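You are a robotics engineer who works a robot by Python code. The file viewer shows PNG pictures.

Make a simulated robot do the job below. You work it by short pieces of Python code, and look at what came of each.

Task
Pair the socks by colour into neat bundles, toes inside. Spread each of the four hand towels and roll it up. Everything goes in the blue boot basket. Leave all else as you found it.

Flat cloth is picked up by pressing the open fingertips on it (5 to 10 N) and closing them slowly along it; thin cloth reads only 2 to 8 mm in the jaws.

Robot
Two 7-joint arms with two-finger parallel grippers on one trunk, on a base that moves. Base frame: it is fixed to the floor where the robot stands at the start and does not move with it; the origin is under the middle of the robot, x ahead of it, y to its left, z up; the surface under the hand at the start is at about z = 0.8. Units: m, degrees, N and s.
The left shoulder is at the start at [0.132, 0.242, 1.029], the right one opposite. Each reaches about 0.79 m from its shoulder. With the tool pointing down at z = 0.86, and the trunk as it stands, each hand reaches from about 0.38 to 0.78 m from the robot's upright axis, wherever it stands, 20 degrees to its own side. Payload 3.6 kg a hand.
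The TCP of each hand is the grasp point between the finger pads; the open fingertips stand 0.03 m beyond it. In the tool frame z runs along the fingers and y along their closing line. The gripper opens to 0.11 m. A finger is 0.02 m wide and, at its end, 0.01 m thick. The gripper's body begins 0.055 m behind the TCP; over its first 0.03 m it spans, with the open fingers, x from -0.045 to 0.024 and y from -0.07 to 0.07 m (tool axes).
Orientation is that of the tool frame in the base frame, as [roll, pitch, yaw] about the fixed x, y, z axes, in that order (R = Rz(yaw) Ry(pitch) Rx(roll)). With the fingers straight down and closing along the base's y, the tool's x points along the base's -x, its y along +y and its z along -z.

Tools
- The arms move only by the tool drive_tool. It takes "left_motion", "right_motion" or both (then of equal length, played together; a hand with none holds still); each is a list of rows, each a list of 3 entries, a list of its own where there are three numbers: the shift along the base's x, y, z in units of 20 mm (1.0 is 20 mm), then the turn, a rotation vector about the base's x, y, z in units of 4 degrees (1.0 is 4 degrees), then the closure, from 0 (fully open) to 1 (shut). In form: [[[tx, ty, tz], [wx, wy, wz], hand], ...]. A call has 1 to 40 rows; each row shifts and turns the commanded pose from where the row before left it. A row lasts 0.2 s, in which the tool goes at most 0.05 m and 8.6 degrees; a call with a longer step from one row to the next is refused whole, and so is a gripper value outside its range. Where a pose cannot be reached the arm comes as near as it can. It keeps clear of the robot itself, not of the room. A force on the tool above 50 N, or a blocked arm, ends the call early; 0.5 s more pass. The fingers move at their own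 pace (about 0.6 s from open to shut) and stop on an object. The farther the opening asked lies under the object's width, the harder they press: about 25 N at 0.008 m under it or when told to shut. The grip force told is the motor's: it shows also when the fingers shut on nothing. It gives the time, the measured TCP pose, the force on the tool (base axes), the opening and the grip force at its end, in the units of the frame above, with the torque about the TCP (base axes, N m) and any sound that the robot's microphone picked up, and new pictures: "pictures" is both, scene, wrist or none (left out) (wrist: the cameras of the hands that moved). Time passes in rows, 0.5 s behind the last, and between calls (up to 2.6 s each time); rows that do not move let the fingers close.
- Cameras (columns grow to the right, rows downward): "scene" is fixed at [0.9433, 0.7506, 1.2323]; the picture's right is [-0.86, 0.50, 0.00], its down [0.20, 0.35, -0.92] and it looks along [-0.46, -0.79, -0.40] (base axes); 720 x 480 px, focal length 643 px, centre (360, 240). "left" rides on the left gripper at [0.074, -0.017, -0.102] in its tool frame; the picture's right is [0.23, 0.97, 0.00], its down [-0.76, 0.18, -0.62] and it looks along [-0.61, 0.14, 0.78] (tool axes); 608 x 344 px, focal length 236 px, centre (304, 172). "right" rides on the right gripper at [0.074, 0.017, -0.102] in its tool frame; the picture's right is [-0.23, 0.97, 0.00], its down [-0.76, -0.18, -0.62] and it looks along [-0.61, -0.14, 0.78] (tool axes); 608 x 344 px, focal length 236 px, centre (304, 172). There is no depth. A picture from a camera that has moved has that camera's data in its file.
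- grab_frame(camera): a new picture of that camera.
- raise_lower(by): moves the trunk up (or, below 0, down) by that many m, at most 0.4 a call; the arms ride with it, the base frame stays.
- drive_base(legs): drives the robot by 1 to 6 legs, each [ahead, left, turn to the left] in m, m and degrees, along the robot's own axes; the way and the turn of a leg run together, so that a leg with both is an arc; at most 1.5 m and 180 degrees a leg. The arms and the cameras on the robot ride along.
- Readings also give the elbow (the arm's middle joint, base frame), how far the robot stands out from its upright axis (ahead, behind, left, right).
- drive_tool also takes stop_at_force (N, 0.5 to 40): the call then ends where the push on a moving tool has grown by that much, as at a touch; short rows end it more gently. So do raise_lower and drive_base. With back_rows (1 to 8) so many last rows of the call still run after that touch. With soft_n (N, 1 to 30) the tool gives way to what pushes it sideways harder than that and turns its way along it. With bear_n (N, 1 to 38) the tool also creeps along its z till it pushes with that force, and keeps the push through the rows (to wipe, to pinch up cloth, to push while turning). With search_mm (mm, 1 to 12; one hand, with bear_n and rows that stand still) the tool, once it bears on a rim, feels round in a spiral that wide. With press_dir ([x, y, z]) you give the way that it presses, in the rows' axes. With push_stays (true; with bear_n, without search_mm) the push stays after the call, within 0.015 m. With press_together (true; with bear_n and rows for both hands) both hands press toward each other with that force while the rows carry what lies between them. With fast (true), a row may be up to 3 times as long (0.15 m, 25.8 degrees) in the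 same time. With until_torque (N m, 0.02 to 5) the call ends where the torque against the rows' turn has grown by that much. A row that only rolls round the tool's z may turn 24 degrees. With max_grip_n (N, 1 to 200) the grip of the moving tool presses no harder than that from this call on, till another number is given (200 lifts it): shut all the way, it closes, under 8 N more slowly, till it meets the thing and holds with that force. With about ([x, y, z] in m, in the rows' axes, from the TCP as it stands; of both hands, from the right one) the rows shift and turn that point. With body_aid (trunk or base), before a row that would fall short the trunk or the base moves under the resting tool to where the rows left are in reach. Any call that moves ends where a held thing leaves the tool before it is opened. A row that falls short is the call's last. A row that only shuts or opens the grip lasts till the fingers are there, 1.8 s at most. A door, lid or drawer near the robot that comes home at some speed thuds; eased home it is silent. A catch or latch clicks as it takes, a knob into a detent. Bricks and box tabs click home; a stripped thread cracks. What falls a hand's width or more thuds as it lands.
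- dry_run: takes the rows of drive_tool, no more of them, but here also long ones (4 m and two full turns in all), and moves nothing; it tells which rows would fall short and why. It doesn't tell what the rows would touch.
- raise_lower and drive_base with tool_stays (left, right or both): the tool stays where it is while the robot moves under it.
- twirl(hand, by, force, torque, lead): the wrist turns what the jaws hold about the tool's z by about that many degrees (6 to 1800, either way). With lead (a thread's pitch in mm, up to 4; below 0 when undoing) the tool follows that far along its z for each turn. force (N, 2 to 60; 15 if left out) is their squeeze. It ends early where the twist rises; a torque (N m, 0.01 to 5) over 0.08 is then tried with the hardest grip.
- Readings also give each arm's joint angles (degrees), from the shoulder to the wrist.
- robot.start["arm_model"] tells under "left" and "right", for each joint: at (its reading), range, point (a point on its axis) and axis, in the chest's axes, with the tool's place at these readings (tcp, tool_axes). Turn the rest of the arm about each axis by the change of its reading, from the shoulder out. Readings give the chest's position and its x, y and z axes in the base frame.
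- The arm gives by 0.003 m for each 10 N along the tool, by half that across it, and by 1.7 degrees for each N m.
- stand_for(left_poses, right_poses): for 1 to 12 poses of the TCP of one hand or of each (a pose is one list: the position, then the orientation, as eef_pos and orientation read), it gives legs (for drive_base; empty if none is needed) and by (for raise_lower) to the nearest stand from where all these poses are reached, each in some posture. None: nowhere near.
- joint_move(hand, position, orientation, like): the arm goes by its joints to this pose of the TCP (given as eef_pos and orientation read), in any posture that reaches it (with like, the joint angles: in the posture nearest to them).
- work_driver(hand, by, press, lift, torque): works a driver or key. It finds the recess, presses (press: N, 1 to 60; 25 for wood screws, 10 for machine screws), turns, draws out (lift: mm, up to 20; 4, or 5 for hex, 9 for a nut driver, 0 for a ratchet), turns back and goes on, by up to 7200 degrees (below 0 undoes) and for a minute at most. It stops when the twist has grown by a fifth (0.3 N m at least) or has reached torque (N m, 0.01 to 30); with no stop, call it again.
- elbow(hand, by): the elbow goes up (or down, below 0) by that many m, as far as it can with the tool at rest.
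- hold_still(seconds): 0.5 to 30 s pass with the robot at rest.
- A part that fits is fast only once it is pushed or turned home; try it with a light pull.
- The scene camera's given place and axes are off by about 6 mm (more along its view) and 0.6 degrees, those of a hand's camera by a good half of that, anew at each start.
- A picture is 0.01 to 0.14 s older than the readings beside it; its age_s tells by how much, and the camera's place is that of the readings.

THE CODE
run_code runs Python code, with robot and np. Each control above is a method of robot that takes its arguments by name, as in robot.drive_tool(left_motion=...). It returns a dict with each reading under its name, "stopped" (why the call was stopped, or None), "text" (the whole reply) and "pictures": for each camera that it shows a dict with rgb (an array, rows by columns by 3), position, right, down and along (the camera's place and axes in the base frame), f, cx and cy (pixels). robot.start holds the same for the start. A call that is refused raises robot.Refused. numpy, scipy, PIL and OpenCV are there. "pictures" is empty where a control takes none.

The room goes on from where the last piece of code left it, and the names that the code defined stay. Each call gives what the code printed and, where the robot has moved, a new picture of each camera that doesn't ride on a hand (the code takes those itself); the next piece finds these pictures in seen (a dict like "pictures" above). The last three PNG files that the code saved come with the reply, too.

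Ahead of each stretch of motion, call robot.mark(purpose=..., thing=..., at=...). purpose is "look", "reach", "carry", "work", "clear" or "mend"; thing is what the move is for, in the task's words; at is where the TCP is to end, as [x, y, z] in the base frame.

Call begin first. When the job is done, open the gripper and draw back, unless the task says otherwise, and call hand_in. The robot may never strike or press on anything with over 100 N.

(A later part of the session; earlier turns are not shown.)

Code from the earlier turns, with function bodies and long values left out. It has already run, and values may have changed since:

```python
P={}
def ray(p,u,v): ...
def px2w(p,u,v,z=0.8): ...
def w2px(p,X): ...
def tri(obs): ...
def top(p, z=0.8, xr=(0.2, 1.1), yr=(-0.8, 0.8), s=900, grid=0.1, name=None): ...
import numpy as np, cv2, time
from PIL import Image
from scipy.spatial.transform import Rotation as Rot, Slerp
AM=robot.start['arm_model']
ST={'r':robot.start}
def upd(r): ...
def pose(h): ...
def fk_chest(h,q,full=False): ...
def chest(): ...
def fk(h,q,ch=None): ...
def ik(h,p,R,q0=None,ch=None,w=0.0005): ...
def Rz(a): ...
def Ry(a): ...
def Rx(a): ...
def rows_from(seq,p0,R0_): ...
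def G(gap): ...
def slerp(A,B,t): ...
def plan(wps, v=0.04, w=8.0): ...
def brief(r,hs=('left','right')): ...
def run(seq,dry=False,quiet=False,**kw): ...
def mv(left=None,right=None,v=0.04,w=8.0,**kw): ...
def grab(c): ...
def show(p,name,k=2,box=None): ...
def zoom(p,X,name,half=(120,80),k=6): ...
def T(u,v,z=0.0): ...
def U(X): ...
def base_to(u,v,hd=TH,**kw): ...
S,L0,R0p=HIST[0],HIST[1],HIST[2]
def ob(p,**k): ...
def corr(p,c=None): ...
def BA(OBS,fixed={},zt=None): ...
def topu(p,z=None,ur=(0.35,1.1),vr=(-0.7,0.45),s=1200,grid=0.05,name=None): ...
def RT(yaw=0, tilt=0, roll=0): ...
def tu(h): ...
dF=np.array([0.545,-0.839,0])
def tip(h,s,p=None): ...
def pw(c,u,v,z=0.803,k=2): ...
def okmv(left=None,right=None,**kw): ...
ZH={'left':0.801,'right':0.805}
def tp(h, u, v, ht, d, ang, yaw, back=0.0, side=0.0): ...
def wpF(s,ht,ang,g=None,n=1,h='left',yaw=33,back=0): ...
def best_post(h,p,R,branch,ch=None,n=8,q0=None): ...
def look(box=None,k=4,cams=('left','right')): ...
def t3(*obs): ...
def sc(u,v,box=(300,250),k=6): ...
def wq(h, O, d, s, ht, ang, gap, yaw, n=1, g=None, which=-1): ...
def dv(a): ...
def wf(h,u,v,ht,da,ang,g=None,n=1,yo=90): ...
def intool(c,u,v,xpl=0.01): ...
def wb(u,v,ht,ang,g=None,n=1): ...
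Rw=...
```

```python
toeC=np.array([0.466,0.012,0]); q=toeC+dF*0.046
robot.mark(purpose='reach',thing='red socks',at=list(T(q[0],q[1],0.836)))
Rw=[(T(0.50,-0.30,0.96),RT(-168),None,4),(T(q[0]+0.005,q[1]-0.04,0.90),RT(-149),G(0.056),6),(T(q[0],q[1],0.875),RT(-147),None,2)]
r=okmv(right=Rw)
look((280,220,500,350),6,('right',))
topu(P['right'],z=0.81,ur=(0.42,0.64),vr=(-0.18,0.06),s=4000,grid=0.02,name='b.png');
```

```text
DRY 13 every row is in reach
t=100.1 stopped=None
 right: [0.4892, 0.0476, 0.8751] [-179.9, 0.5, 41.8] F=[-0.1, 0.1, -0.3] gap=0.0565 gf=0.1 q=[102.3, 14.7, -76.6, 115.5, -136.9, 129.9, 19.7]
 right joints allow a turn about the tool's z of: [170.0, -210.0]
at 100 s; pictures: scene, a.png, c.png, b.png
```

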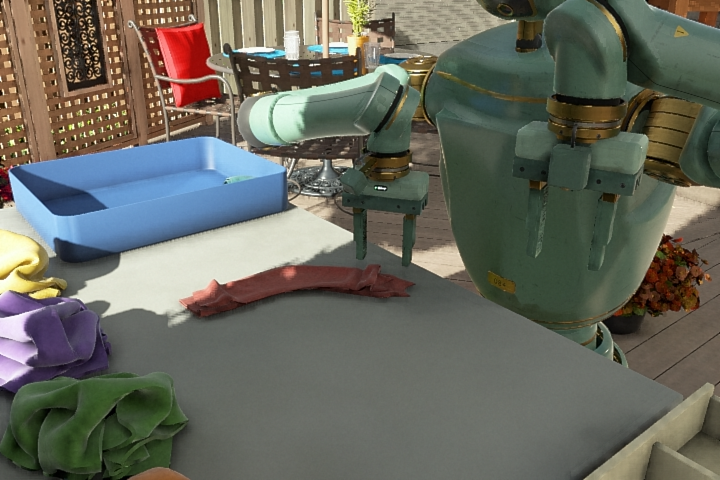

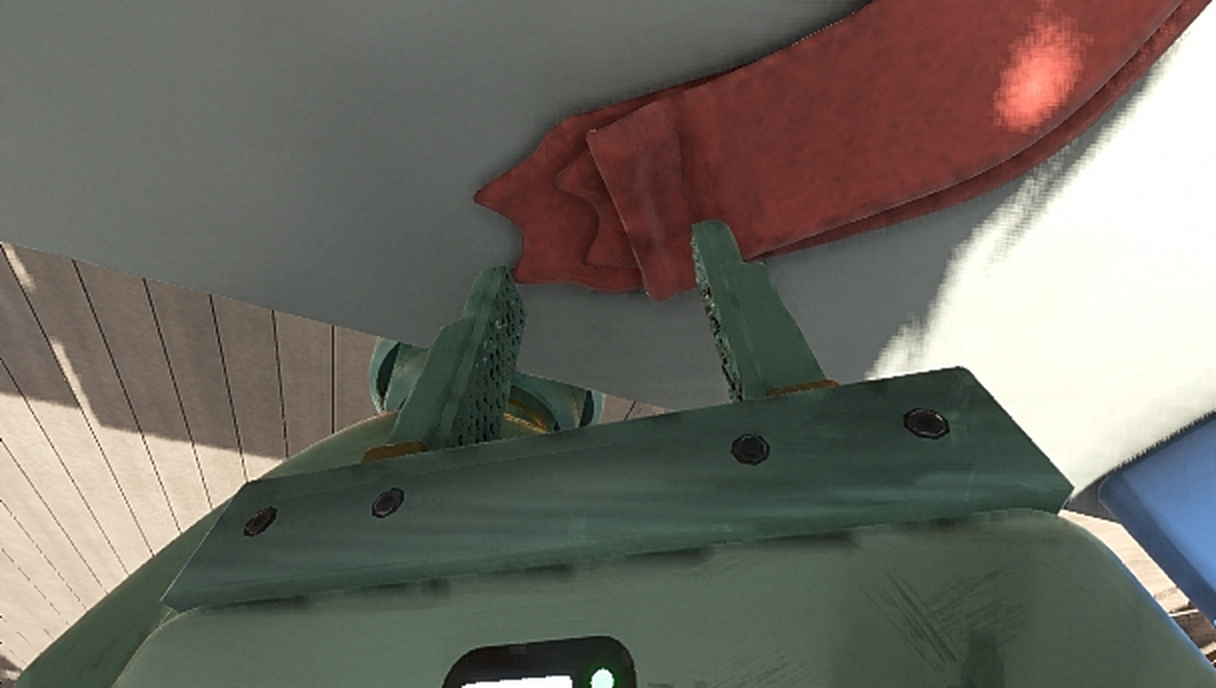

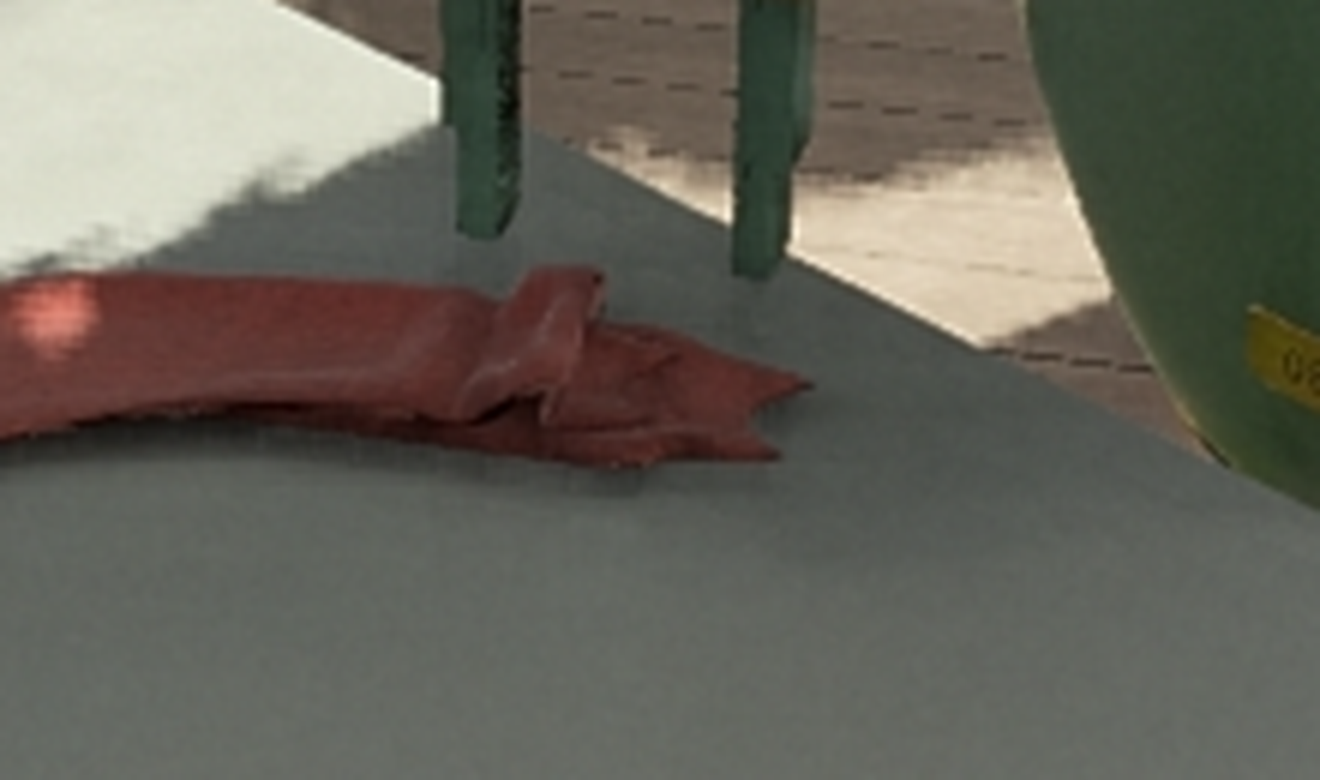

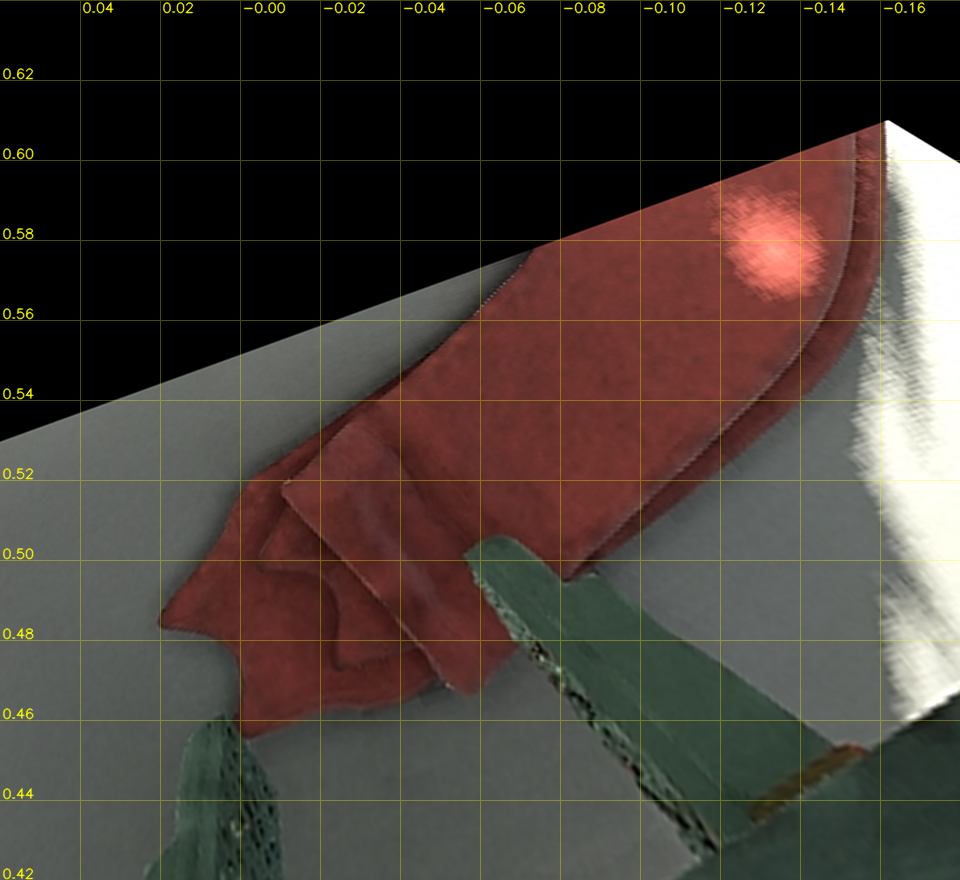

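```python
d4=dv(-55); O4=np.array([0.470,0.009,0]); q=O4+d4*0.050
r=mv(right=[(T(q[0],q[1],0.846),RT(-145),None,2),(T(q[0],q[1],0.839),None,None,1)],quiet=True)
robot.mark(purpose='work',thing='red socks',at=list(pose('right')[0]))
r=mv(right=[(None,None,None,4)],bear_n=6)
```

```text
t=102.0 stopped=None
 right: [0.4979, 0.0432, 0.8367] [179.8, -0.6, 43.6] F=[-0.7, 0.0, 5.3] gap=0.0565 gf=0.1 q=[97.3, 16.7, -79.2, 116.0, -141.8, 126.4, 17.5]
 right joints allow a turn about the tool's z of: [170.0, -210.0]
at 102 s; pictures: scene
```

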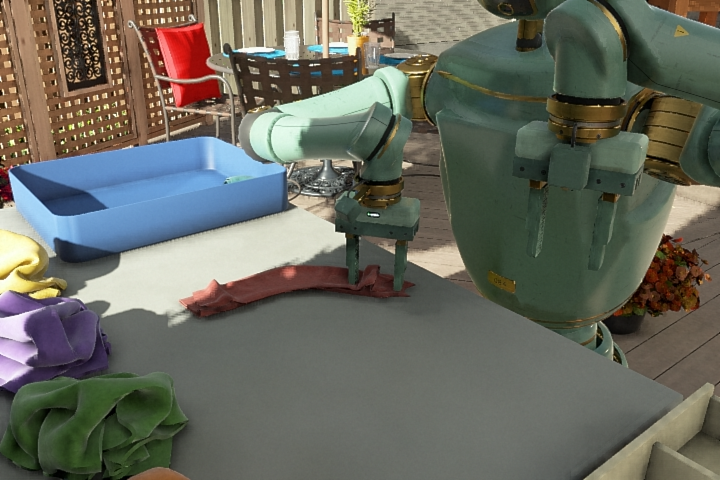

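```python
print(U(ST['r']['right_elbow']))
pr=pose('right')[0]
r=mv(right=[(pr+T(*d4)*0.021,None,G(0.014),7),(pr+T(*d4)*0.024,None,1.0,1)],bear_n=6)
F0=tu('right'); ZH['right']=0.804
def w4(s,ht,ang,g=None,n=1):
    q=F0+d4*s; return (*tp('right',q[0],q[1],ht,d4,ang,-145),g,n)
if r['right_finger_gap']>0.003:
    r=okmv(right=[w4(0.003,0.02,5,n=2),w4(0.016,0.040,18,n=2),w4(0.040,0.045,32,n=2),w4(0.062,0.036,41,n=2),w4(0.070,0.024,43,n=1)])
print(U(ST['r']['right_elbow']))
look((220,220,440,350),6,('right',))
```

```text
[ 0.50415774 -0.31705424  0.973     ]
t=104.1 stopped=None
 right: [0.5141, 0.0265, 0.8369] [-179.9, -0.7, 44.0] F=[-0.8, 1.3, 6.4] gap=0.0063 gf=6.0 q=[97.5, 20.5, -78.9, 116.2, -140.6, 125.1, 14.3]
 right joints allow a turn about the tool's z of: [170.0, -200.0]
DRY 9 every row is in reach
t=106.4 stopped=None
 right: [0.5774, -0.0399, 0.8474] [-137.0, 0.4, 43.8] F=[-1.1, 0.0, -1.1] gap=0.0061 gf=5.1 q=[78.9, 37.4, -55.5, 97.4, -108.2, 114.5, -15.8]
 right joints allow a turn about the tool's z of: [220.0, -150.0] | the right forearm leant on something, up to 7 N
[ 0.43748765 -0.42418929  0.912     ]
at 106 s; pictures: scene, a.png, c.png
```

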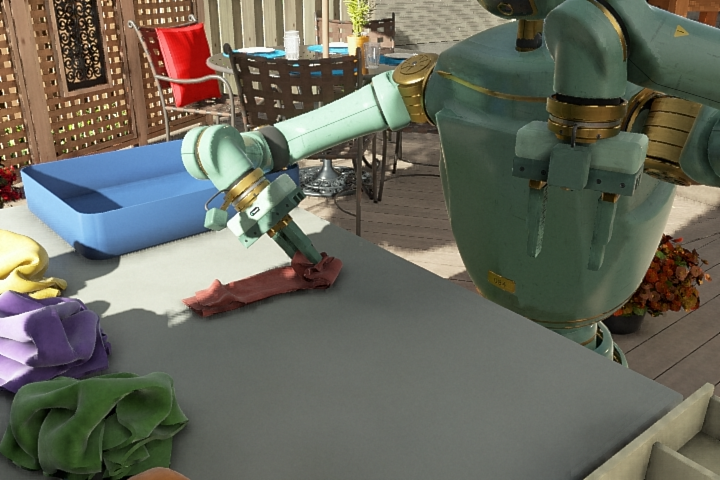

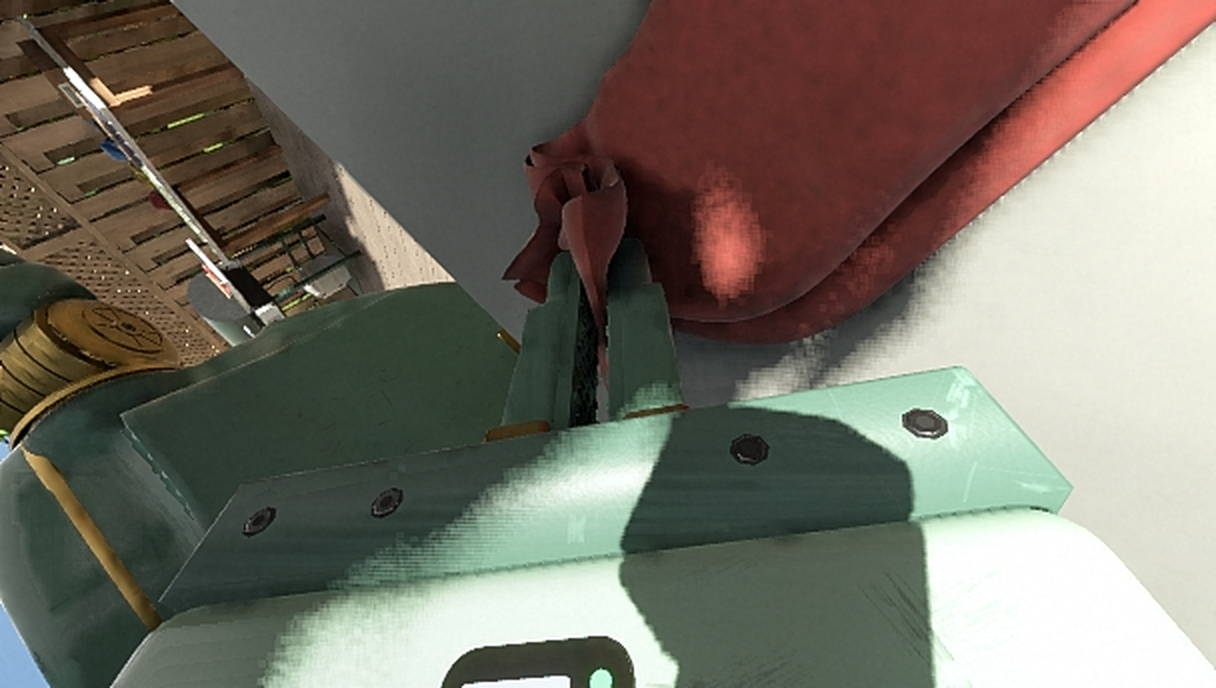

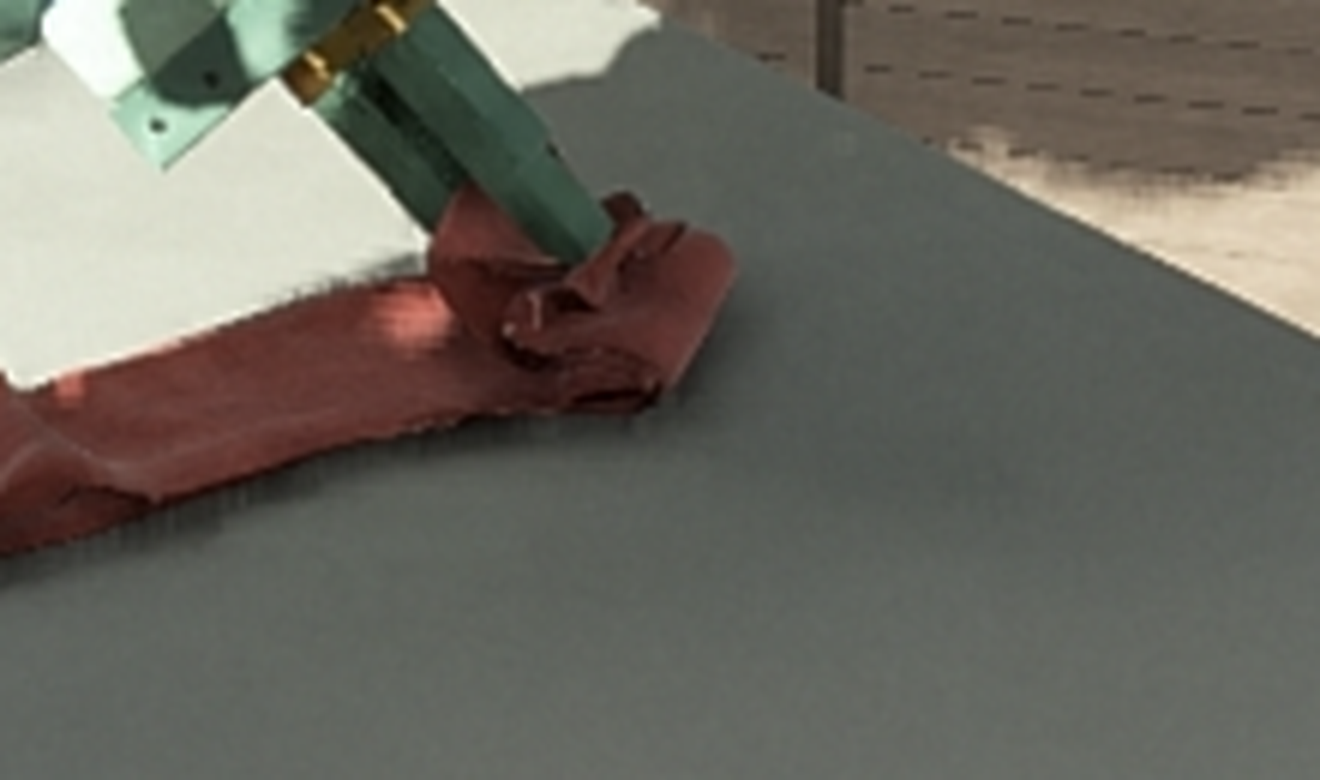

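```python
robot.mark(purpose='mend',thing='elbow off the basket',at=list(pose('right')[0]))
r=upd(robot.elbow(hand='right',by=0.17)); brief(r,('right',)); print(U(r['right_elbow']))
P['scene']=grab('scene')
ims=[topu(p,z=0.872,ur=(0.34,0.92),vr=(-0.82,-0.32),s=1300,grid=0.05) for p in (S,P['scene'])]
Image.fromarray(np.hstack(ims)).save('a.png')
```

```text
t=108.2 stopped=None
 right: [0.5776, -0.0409, 0.8476] [-136.9, 0.8, 43.7] F=[-0.9, 0.3, -1.2] gap=0.0061 gf=5.6 q=[122.2, 39.8, -116.6, 97.3, -56.7, 76.4, -21.1]
[ 0.45310023 -0.43464144  1.0751    ]
at 108 s; pictures: scene, a.png
```

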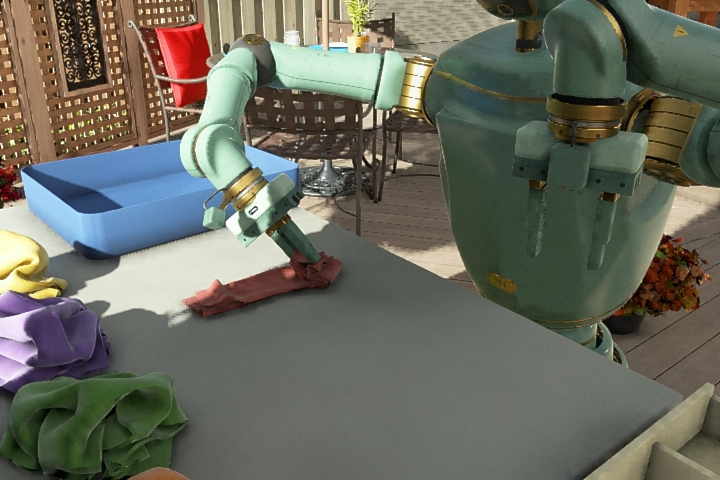

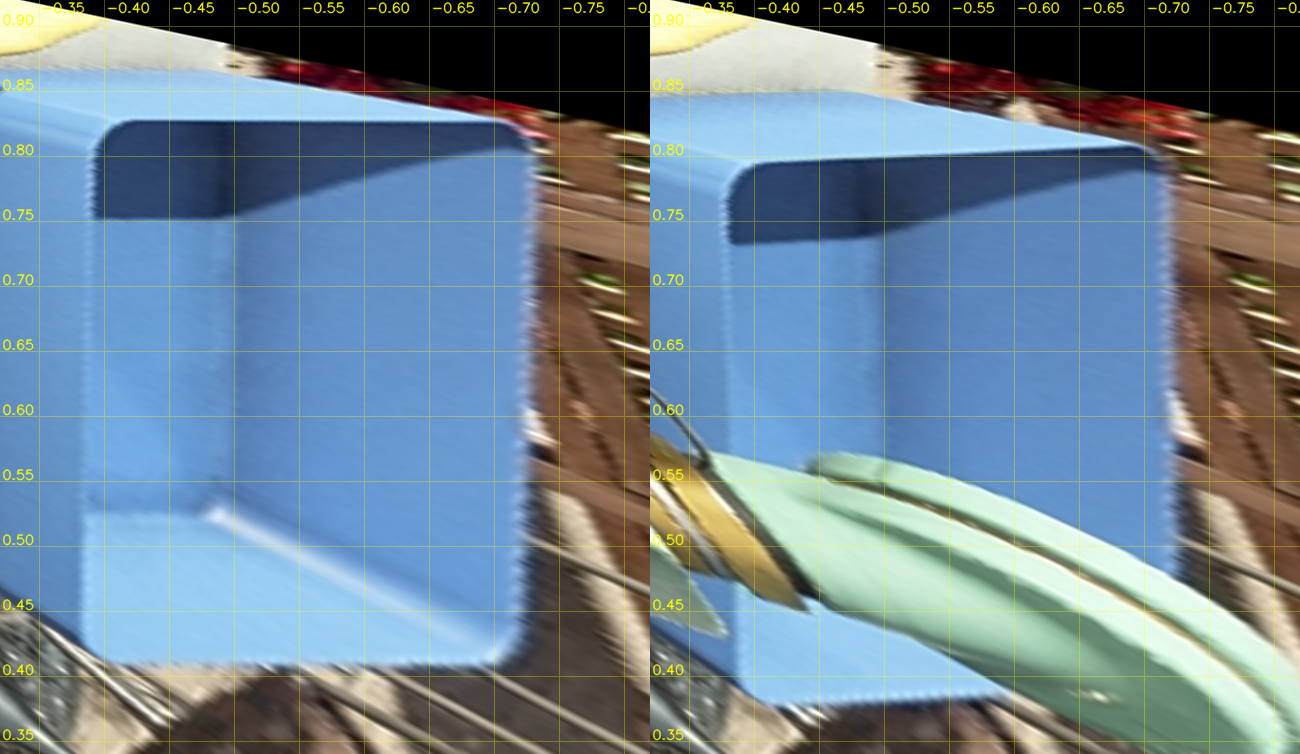

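```python
def jac(h,q):
    X,A,pts=fk(h,q); J=np.zeros((6,7)); c,C=chest(); m=AM[h]; Rm=np.eye(3)
    for i in range(7):
        a=np.array(m['axis'][i]);a/=np.linalg.norm(a); aw=C@Rm@a
        J[:3,i]=np.cross(aw,X-pts[i]); J[3:,i]=aw
        Rm=Rm@Rot.from_rotvec(a*np.radians(q[i]-m['at'][i])).as_matrix()
    return X,A,pts,J
def predict(h,seq,q=None,Wt=np.ones(7)):
    q=np.array(ST['r'][h+'_joint angles'] if q is None else q,float); rg=np.array(AM[h]['range']); out=[]
    for p,R,g in seq:
        for it in range(6):
            X,A,pts,J=jac(h,q); e=np.r_[p-X,Rot.from_matrix(R.as_matrix()@A.T).as_rotvec()]
            w=Wt.copy()
            for k in range(3):
                Jw=J*w; dq=np.degrees(w*(Jw.T@np.linalg.solve(Jw@Jw.T+1e-5*np.eye(6),e)))
                bad=((q+dq>rg[:,1])|(q+dq<rg[:,0]))&(w>0)
                if not bad.any(): break
                w[bad]=0
            dq*=min(1,10/max(1e-9,np.abs(dq).max())); q=np.clip(q+dq,rg[:,0],rg[:,1])
        X,A,pts=fk(h,q); out.append((q.copy(),pts,np.linalg.norm(p-X)))
    return out
q0=[97.5,20.5,-78.9,116.2,-140.6,125.1,14.3]
seq=[(w[0],w[1],0) for w in [w4(0,0.003,0),w4(0.003,0.02,5),w4(0.01,0.03,11),w4(0.016,0.040,18),w4(0.028,0.043,25),w4(0.040,0.045,32),w4(0.062,0.036,41),w4(0.070,0.024,43)]]
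o=predict('right',seq,q0); print(o[-1][0].round(1),U(o[-1][1][3]))
```

```text
[  78.3   36.9  -54.1   97.9 -109.2  115.3  -15.5] [ 0.43760744 -0.42334832  0.90894493]
at 108 s; pictures: none, as the robot has not moved
```

```python
BOX={'table':([0.40,-0.75,0.7],[1.06,0.375,0.80]),'basket':([0.38,-0.73,0.8],[0.84,-0.37,0.875]),'tray':([0.42,0.385,0.6],[1.05,1.0,0.86])}
def clear(h,seq,q=None):
    o=predict(h,seq,q); best={k:9 for k in BOX}
    for q,pts,e in o:
        Pp=U(np.vstack([np.linspace(pts[1],pts[3],8),np.linspace(pts[3],pts[5],8)]))
        for k,(lo,hi) in BOX.items():
            d=np.linalg.norm(np.maximum(0,np.maximum(np.array(lo)-Pp,Pp-np.array(hi))),axis=1).min()-0.06; best[k]=min(best[k],d)
    return best,min(x[1][3][2] for x in o),o[-1][0],max(x[2] for x in o)
def okrun(seq,force=False,**kw):
    ok=True
    for h in seq:
        b,ez,q,e=clear(h,seq[h])
        if min(b.values())<0.03 or not kw.get('quiet'): print(h,'clear',{k:round(x,3) for k,x in b.items()},'elbow zmin',round(ez,3))
        if min(b.values())<0.012: ok=False
    d=run(seq,dry=True)
    if (ok and d['text'].startswith('every row is in reach')) or force: return run(seq,**kw)
    print('NOT RUN'); return None
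def okmv(left=None,right=None,v=0.04,w=8.0,**kw):
    return okrun(plan({h:x for h,x in (('left',left),('right',right)) if x is not None},v,w),**kw)
robot.mark(purpose='work',thing='red socks',at=list(w4(0.06,0.065,0)[0]))
r=okmv(right=[w4(0.080,0.026,40,G(0.026),n=3),w4(0.094,0.05,32,G(0.035),n=2),w4(0.065,0.068,5,G(0.06),n=4)])
look((220,220,440,350),6,('right',))
topu(P['right'],z=0.815,ur=(0.46,0.68),vr=(-0.2,0.0),s=4000,grid=0.02,name='b.png');
```

```text
right clear {'table': np.float64(0.13), 'basket': np.float64(0.101), 'tray': np.float64(0.495)} elbow zmin 1.078
DRY 9 every row is in reach
t=110.5 stopped=None
 right: [0.5609, -0.0219, 0.9018] [-175.2, -0.3, 43.6] F=[-0.3, -0.1, -0.4] gap=0.0603 gf=0.1 q=[146.6, 24.5, -123.7, 111.5, -77.3, 73.8, 12.3]
 right joints allow a turn about the tool's z of: [170.0, -180.0]
at 110 s; pictures: scene, a.png, c.png, b.png
```

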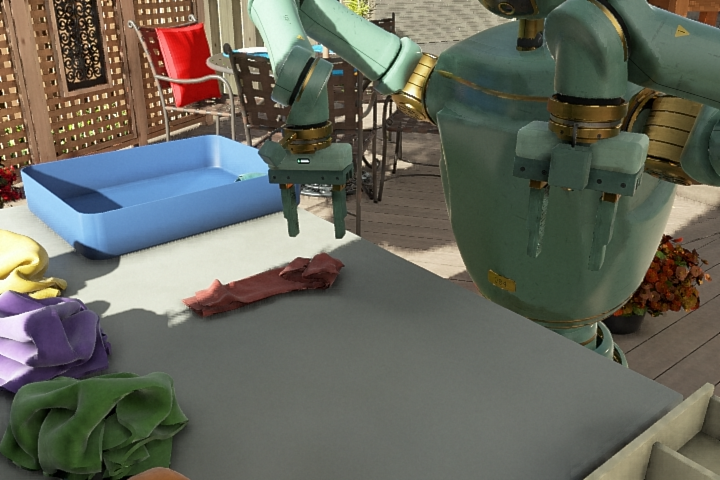

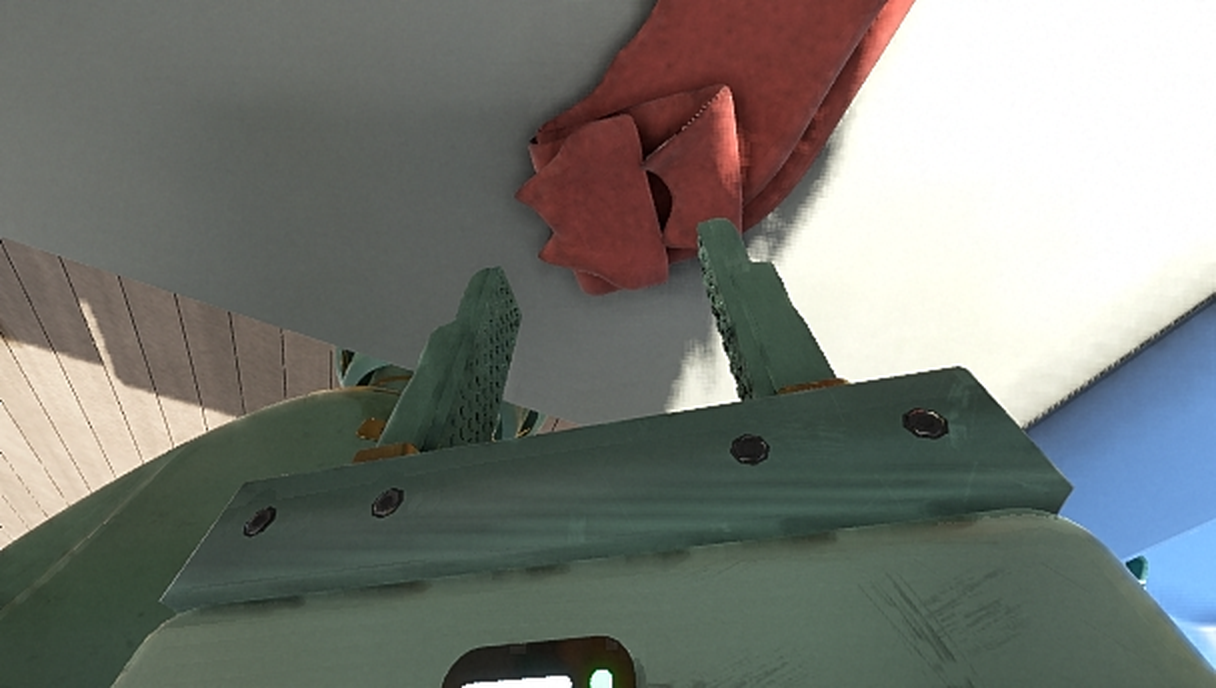

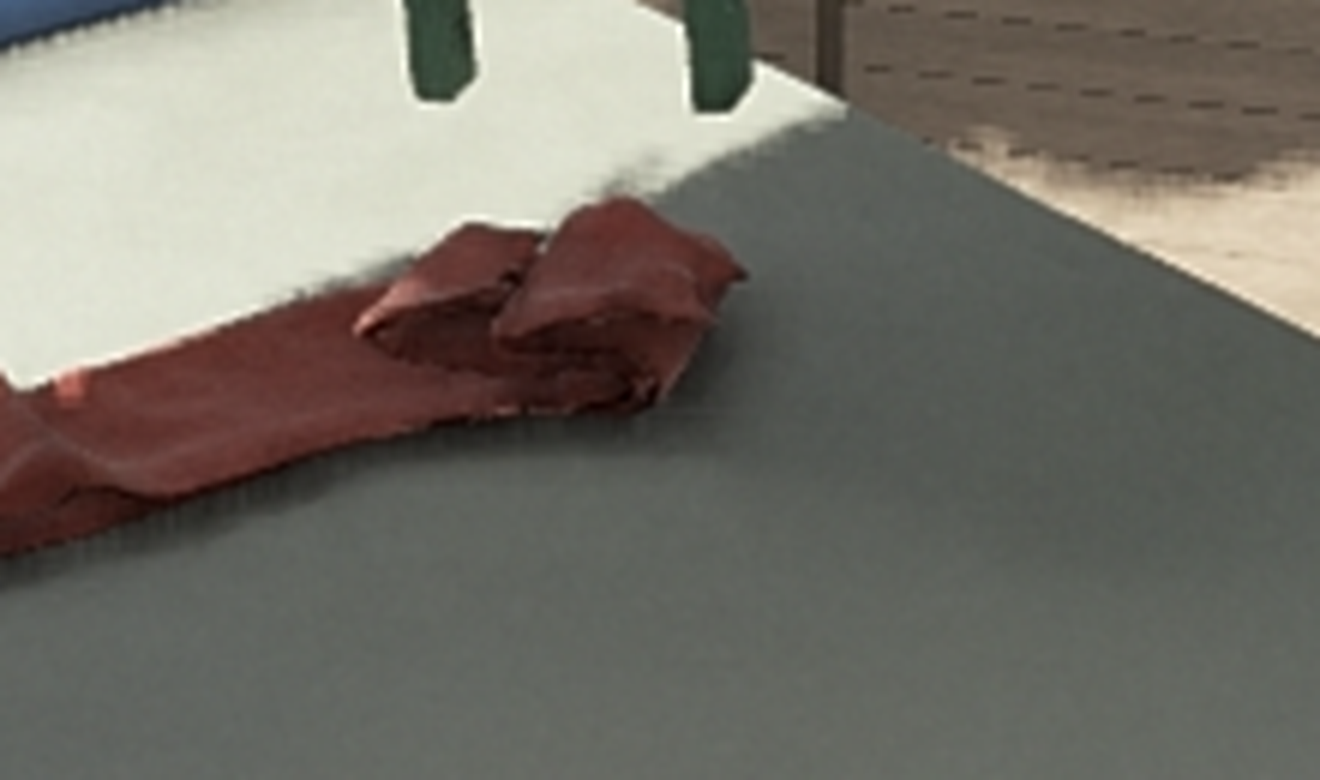

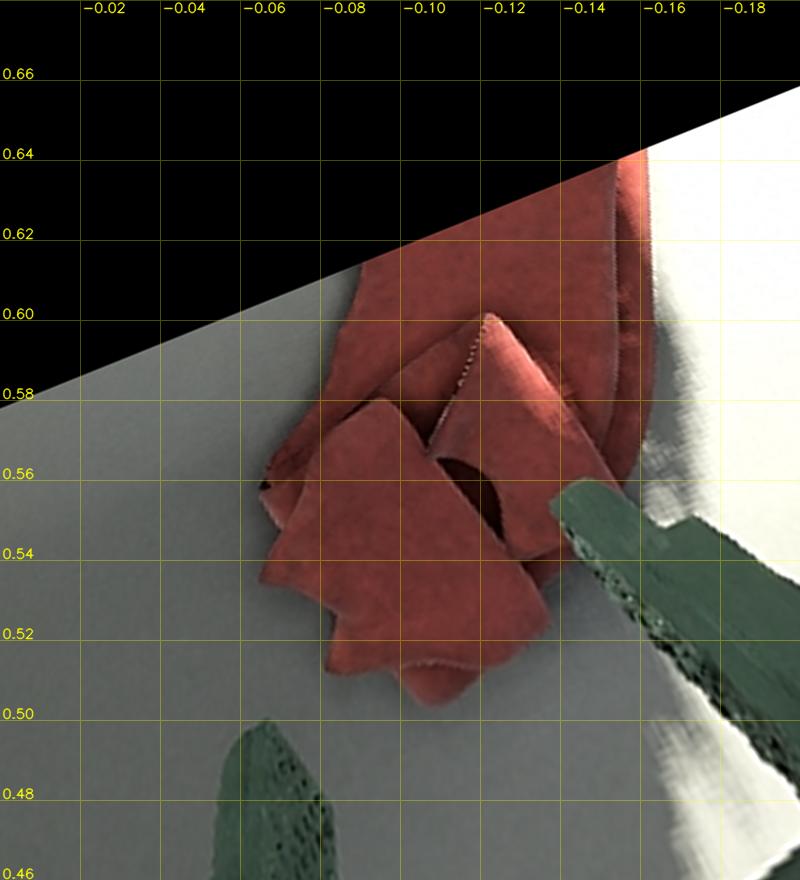

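```python
d5=dv(-50); O5=np.array([0.532,-0.087])
Rw=[wq('right',O5,d5,-0.018,0.045,-5,0.066,-140,2),wq('right',O5,d5,-0.016,0.003,-8,0.066,-140,3),wq('right',O5,d5,0.049,0.010,-5,0.036,-140,3,which=1),wq('right',O5,d5,0.049,0.010,-2,0.016,-140,2,which=1),wq('right',O5,d5,0.049,0.012,0,0.009,-140,1,g=1.0,which=1),(None,None,None,1)]
r=okmv(right=Rw)
P['right']=grab('right'); show(P['right'],'b.png')
def wr(u,v,ht,da,ang,g=None,n=1): return wf('right',u,v,ht,da,ang,g,n,yo=-90)
if r and r['right_finger_gap']>0.004:
    Rw=[wr(0.564,-0.123,0.028,-46,5,n=2),wr(0.580,-0.126,0.046,-32,15,n=2),wr(0.602,-0.127,0.050,-18,26,n=2),wr(0.622,-0.127,0.038,-10,34,n=2),wr(0.628,-0.127,0.024,-8,38,n=2)]
    r=okmv(right=Rw)
look((180,220,400,350),6,('right',))
```

```text
right clear {'table': np.float64(0.169), 'basket': np.float64(0.18), 'tray': np.float64(0.431)} elbow zmin 1.181
DRY 12 every row is in reach
t=113.1 stopped=None
 right: [0.5725, -0.035, 0.8462] [-179.6, 0.2, 48.8] F=[-0.3, 0.3, 0.1] gap=0.0076 gf=23.5 q=[142.1, 22.2, -128.8, 112.3, -84.7, 68.4, 12.9]
 right joints allow a turn about the tool's z of: [160.0, -180.0]
right clear {'table': np.float64(0.141), 'basket': np.float64(0.153), 'tray': np.float64(0.486)} elbow zmin 1.08
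DRY 12 every row is in reach
t=116.2 stopped=None
 right: [0.6583, -0.031, 0.8517] [-142.2, 0.0, 90.5] F=[-1.4, 0.6, -1.3] gap=0.0073 gf=22.4 q=[120.2, 7.5, -127.8, 49.2, -77.7, 127.4, -96.6]
 right joints allow a turn about the tool's z of: [270.0, -70.0]
at 116 s; pictures: scene, b.png, a.png, c.png
```

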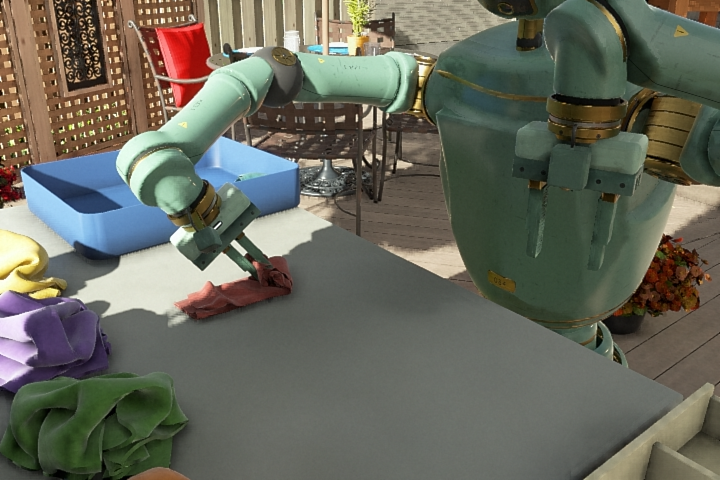

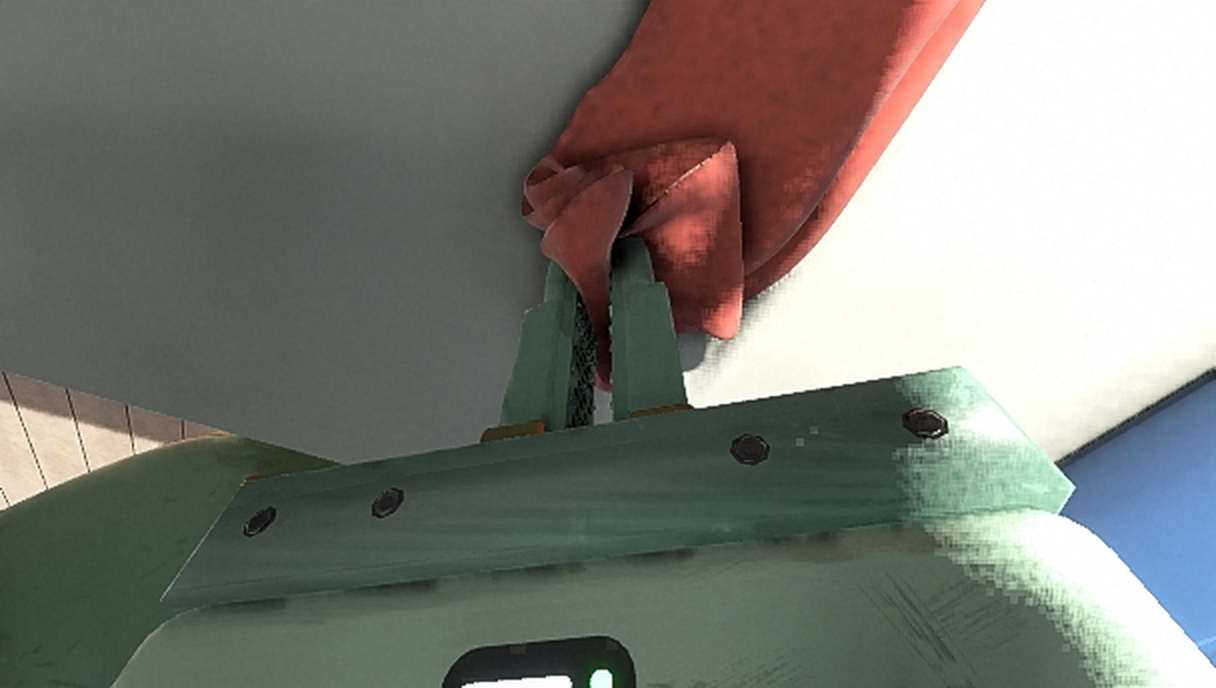

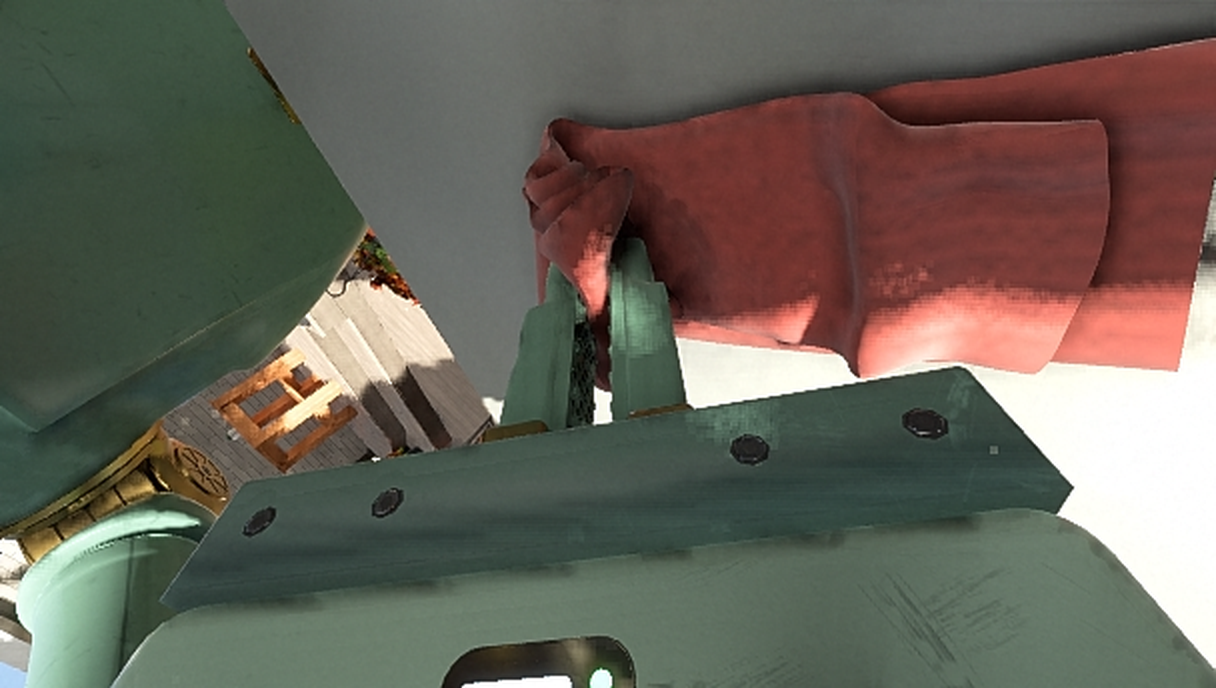

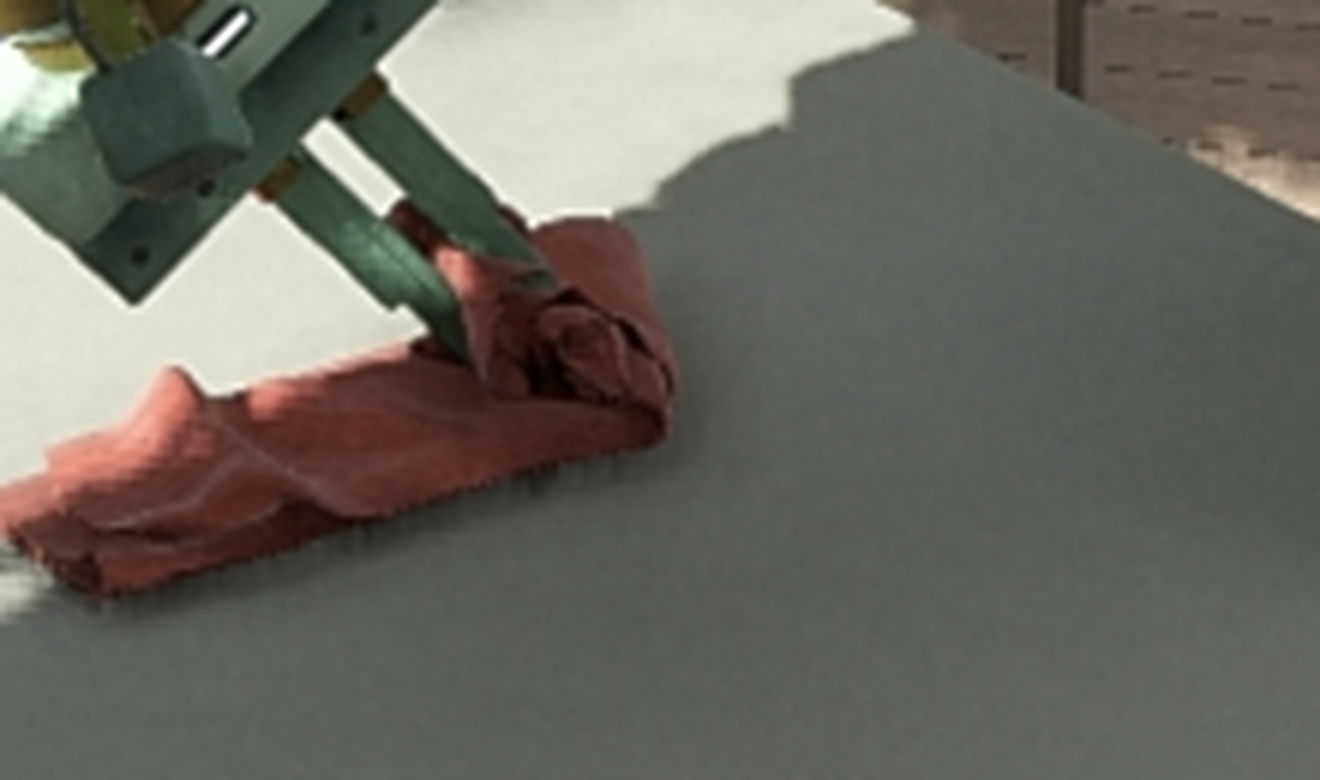

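```python
r=okmv(right=[wr(0.641,-0.128,0.026,-8,34,G(0.028),n=3),wr(0.654,-0.128,0.055,-8,26,G(0.036),n=2),wr(0.615,-0.127,0.075,-10,2,G(0.06),n=4)])
look((160,220,380,350),6,('right',))
topu(P['right'],z=0.82,ur=(0.52,0.78),vr=(-0.22,-0.04),s=3500,grid=0.02,name='b.png');
```

```text
right clear {'table': np.float64(0.145), 'basket': np.float64(0.15), 'tray': np.float64(0.49)} elbow zmin 1.076
DRY 9 every row is in reach
t=118.5 stopped=None
 right: [0.6278, -0.0342, 0.9091] [-178.1, -0.6, 88.5] F=[0.3, -0.1, -0.2] gap=0.0605 gf=0.0 q=[138.4, 25.2, -117.5, 96.8, -88.1, 89.0, -45.5]
 right joints allow a turn about the tool's z of: [220.0, -120.0]
at 118 s; pictures: scene, a.png, c.png, b.png
```

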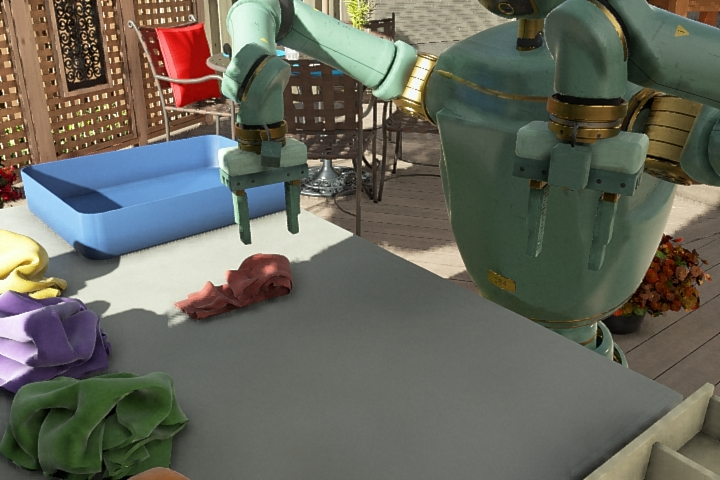

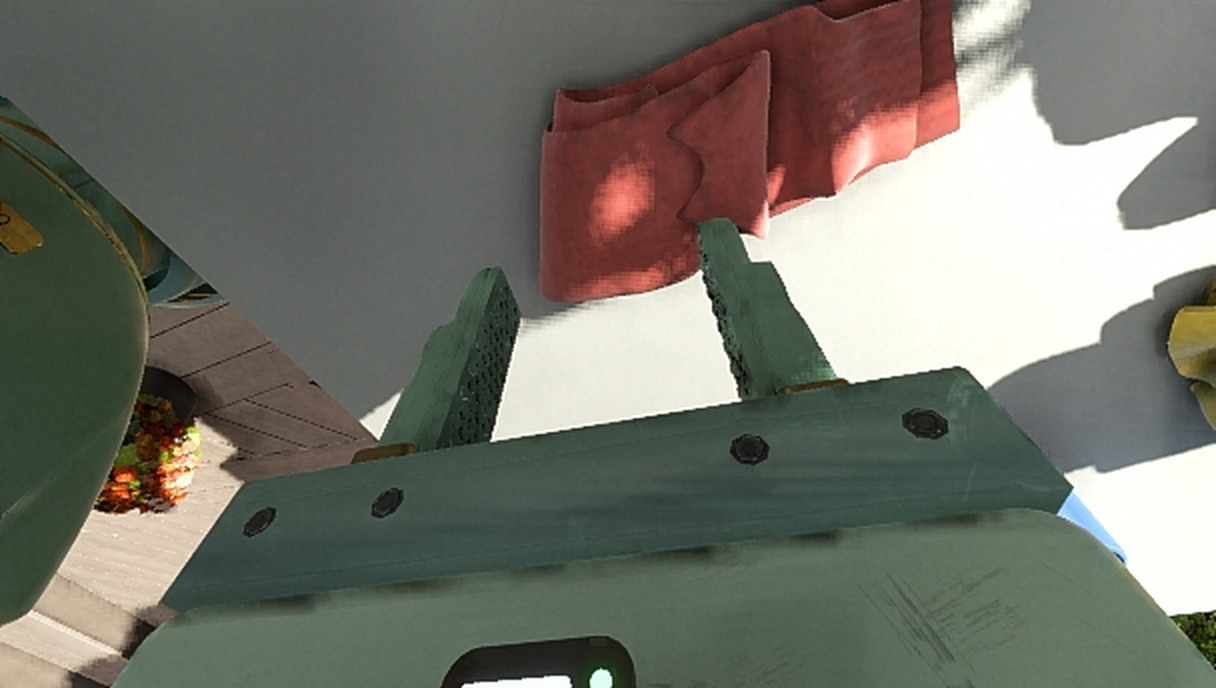

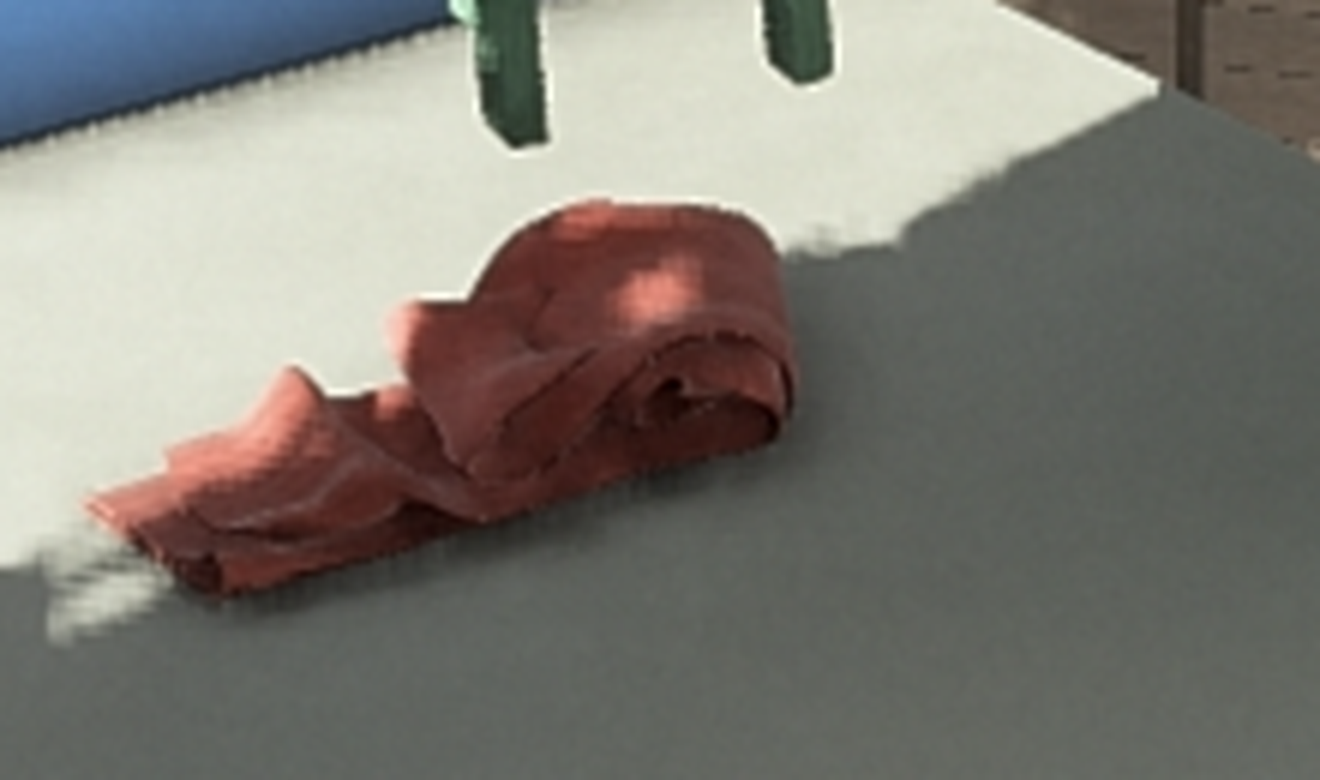

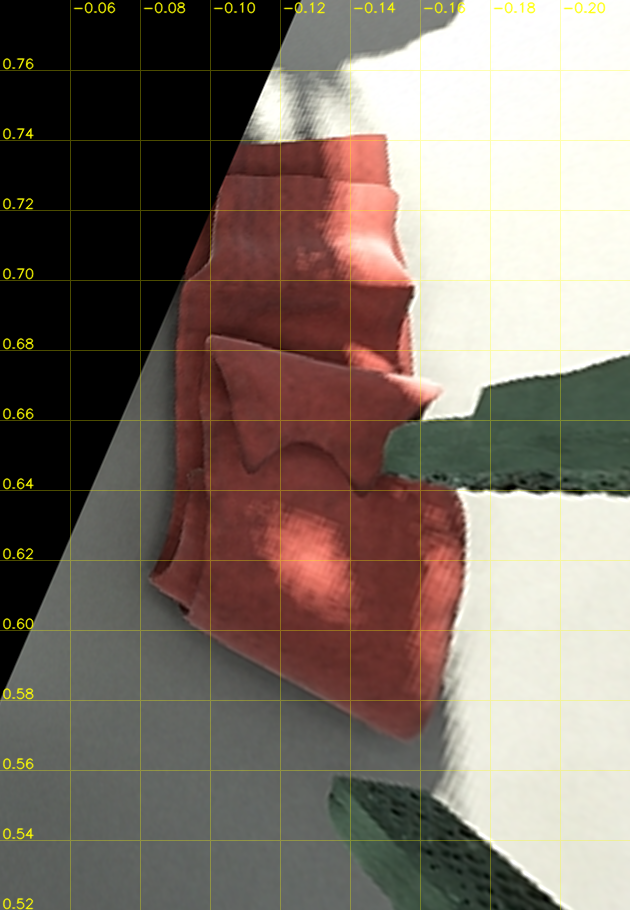

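```python
d6=dv(-14); O6=np.array([0.59,-0.122])
def wm(s,ht,ang,gap,n=1,g=None): return wq('right',O6,d6,s,ht,ang,gap,-104,n,g,which=0)
Rw=[wm(0.042,0.05,0,0.104,2),wm(0.042,0.010,-4,0.104,3),wm(0.040,0.011,-5,0.06,3),wm(0.038,0.012,-5,0.022,3),wm(0.038,0.012,-4,0.012,1,g=G(0.006)),(None,None,None,1)]
r=okmv(right=Rw)
look((160,220,380,350),6,('right',))
```

```text
right clear {'table': np.float64(0.173), 'basket': np.float64(0.16), 'tray': np.float64(0.481)} elbow zmin 1.135
DRY 13 every row is in reach
t=122.4 stopped=None
 right: [0.638, -0.0352, 0.8462] [175.8, 0.4, 84.7] F=[-0.6, -0.3, 1.8] gap=0.0128 gf=21.0 q=[132.9, 24.3, -120.7, 100.4, -97.4, 79.6, -31.2]
 right joints allow a turn about the tool's z of: [230.0, -140.0]
at 122 s; pictures: scene, a.png, c.png
```

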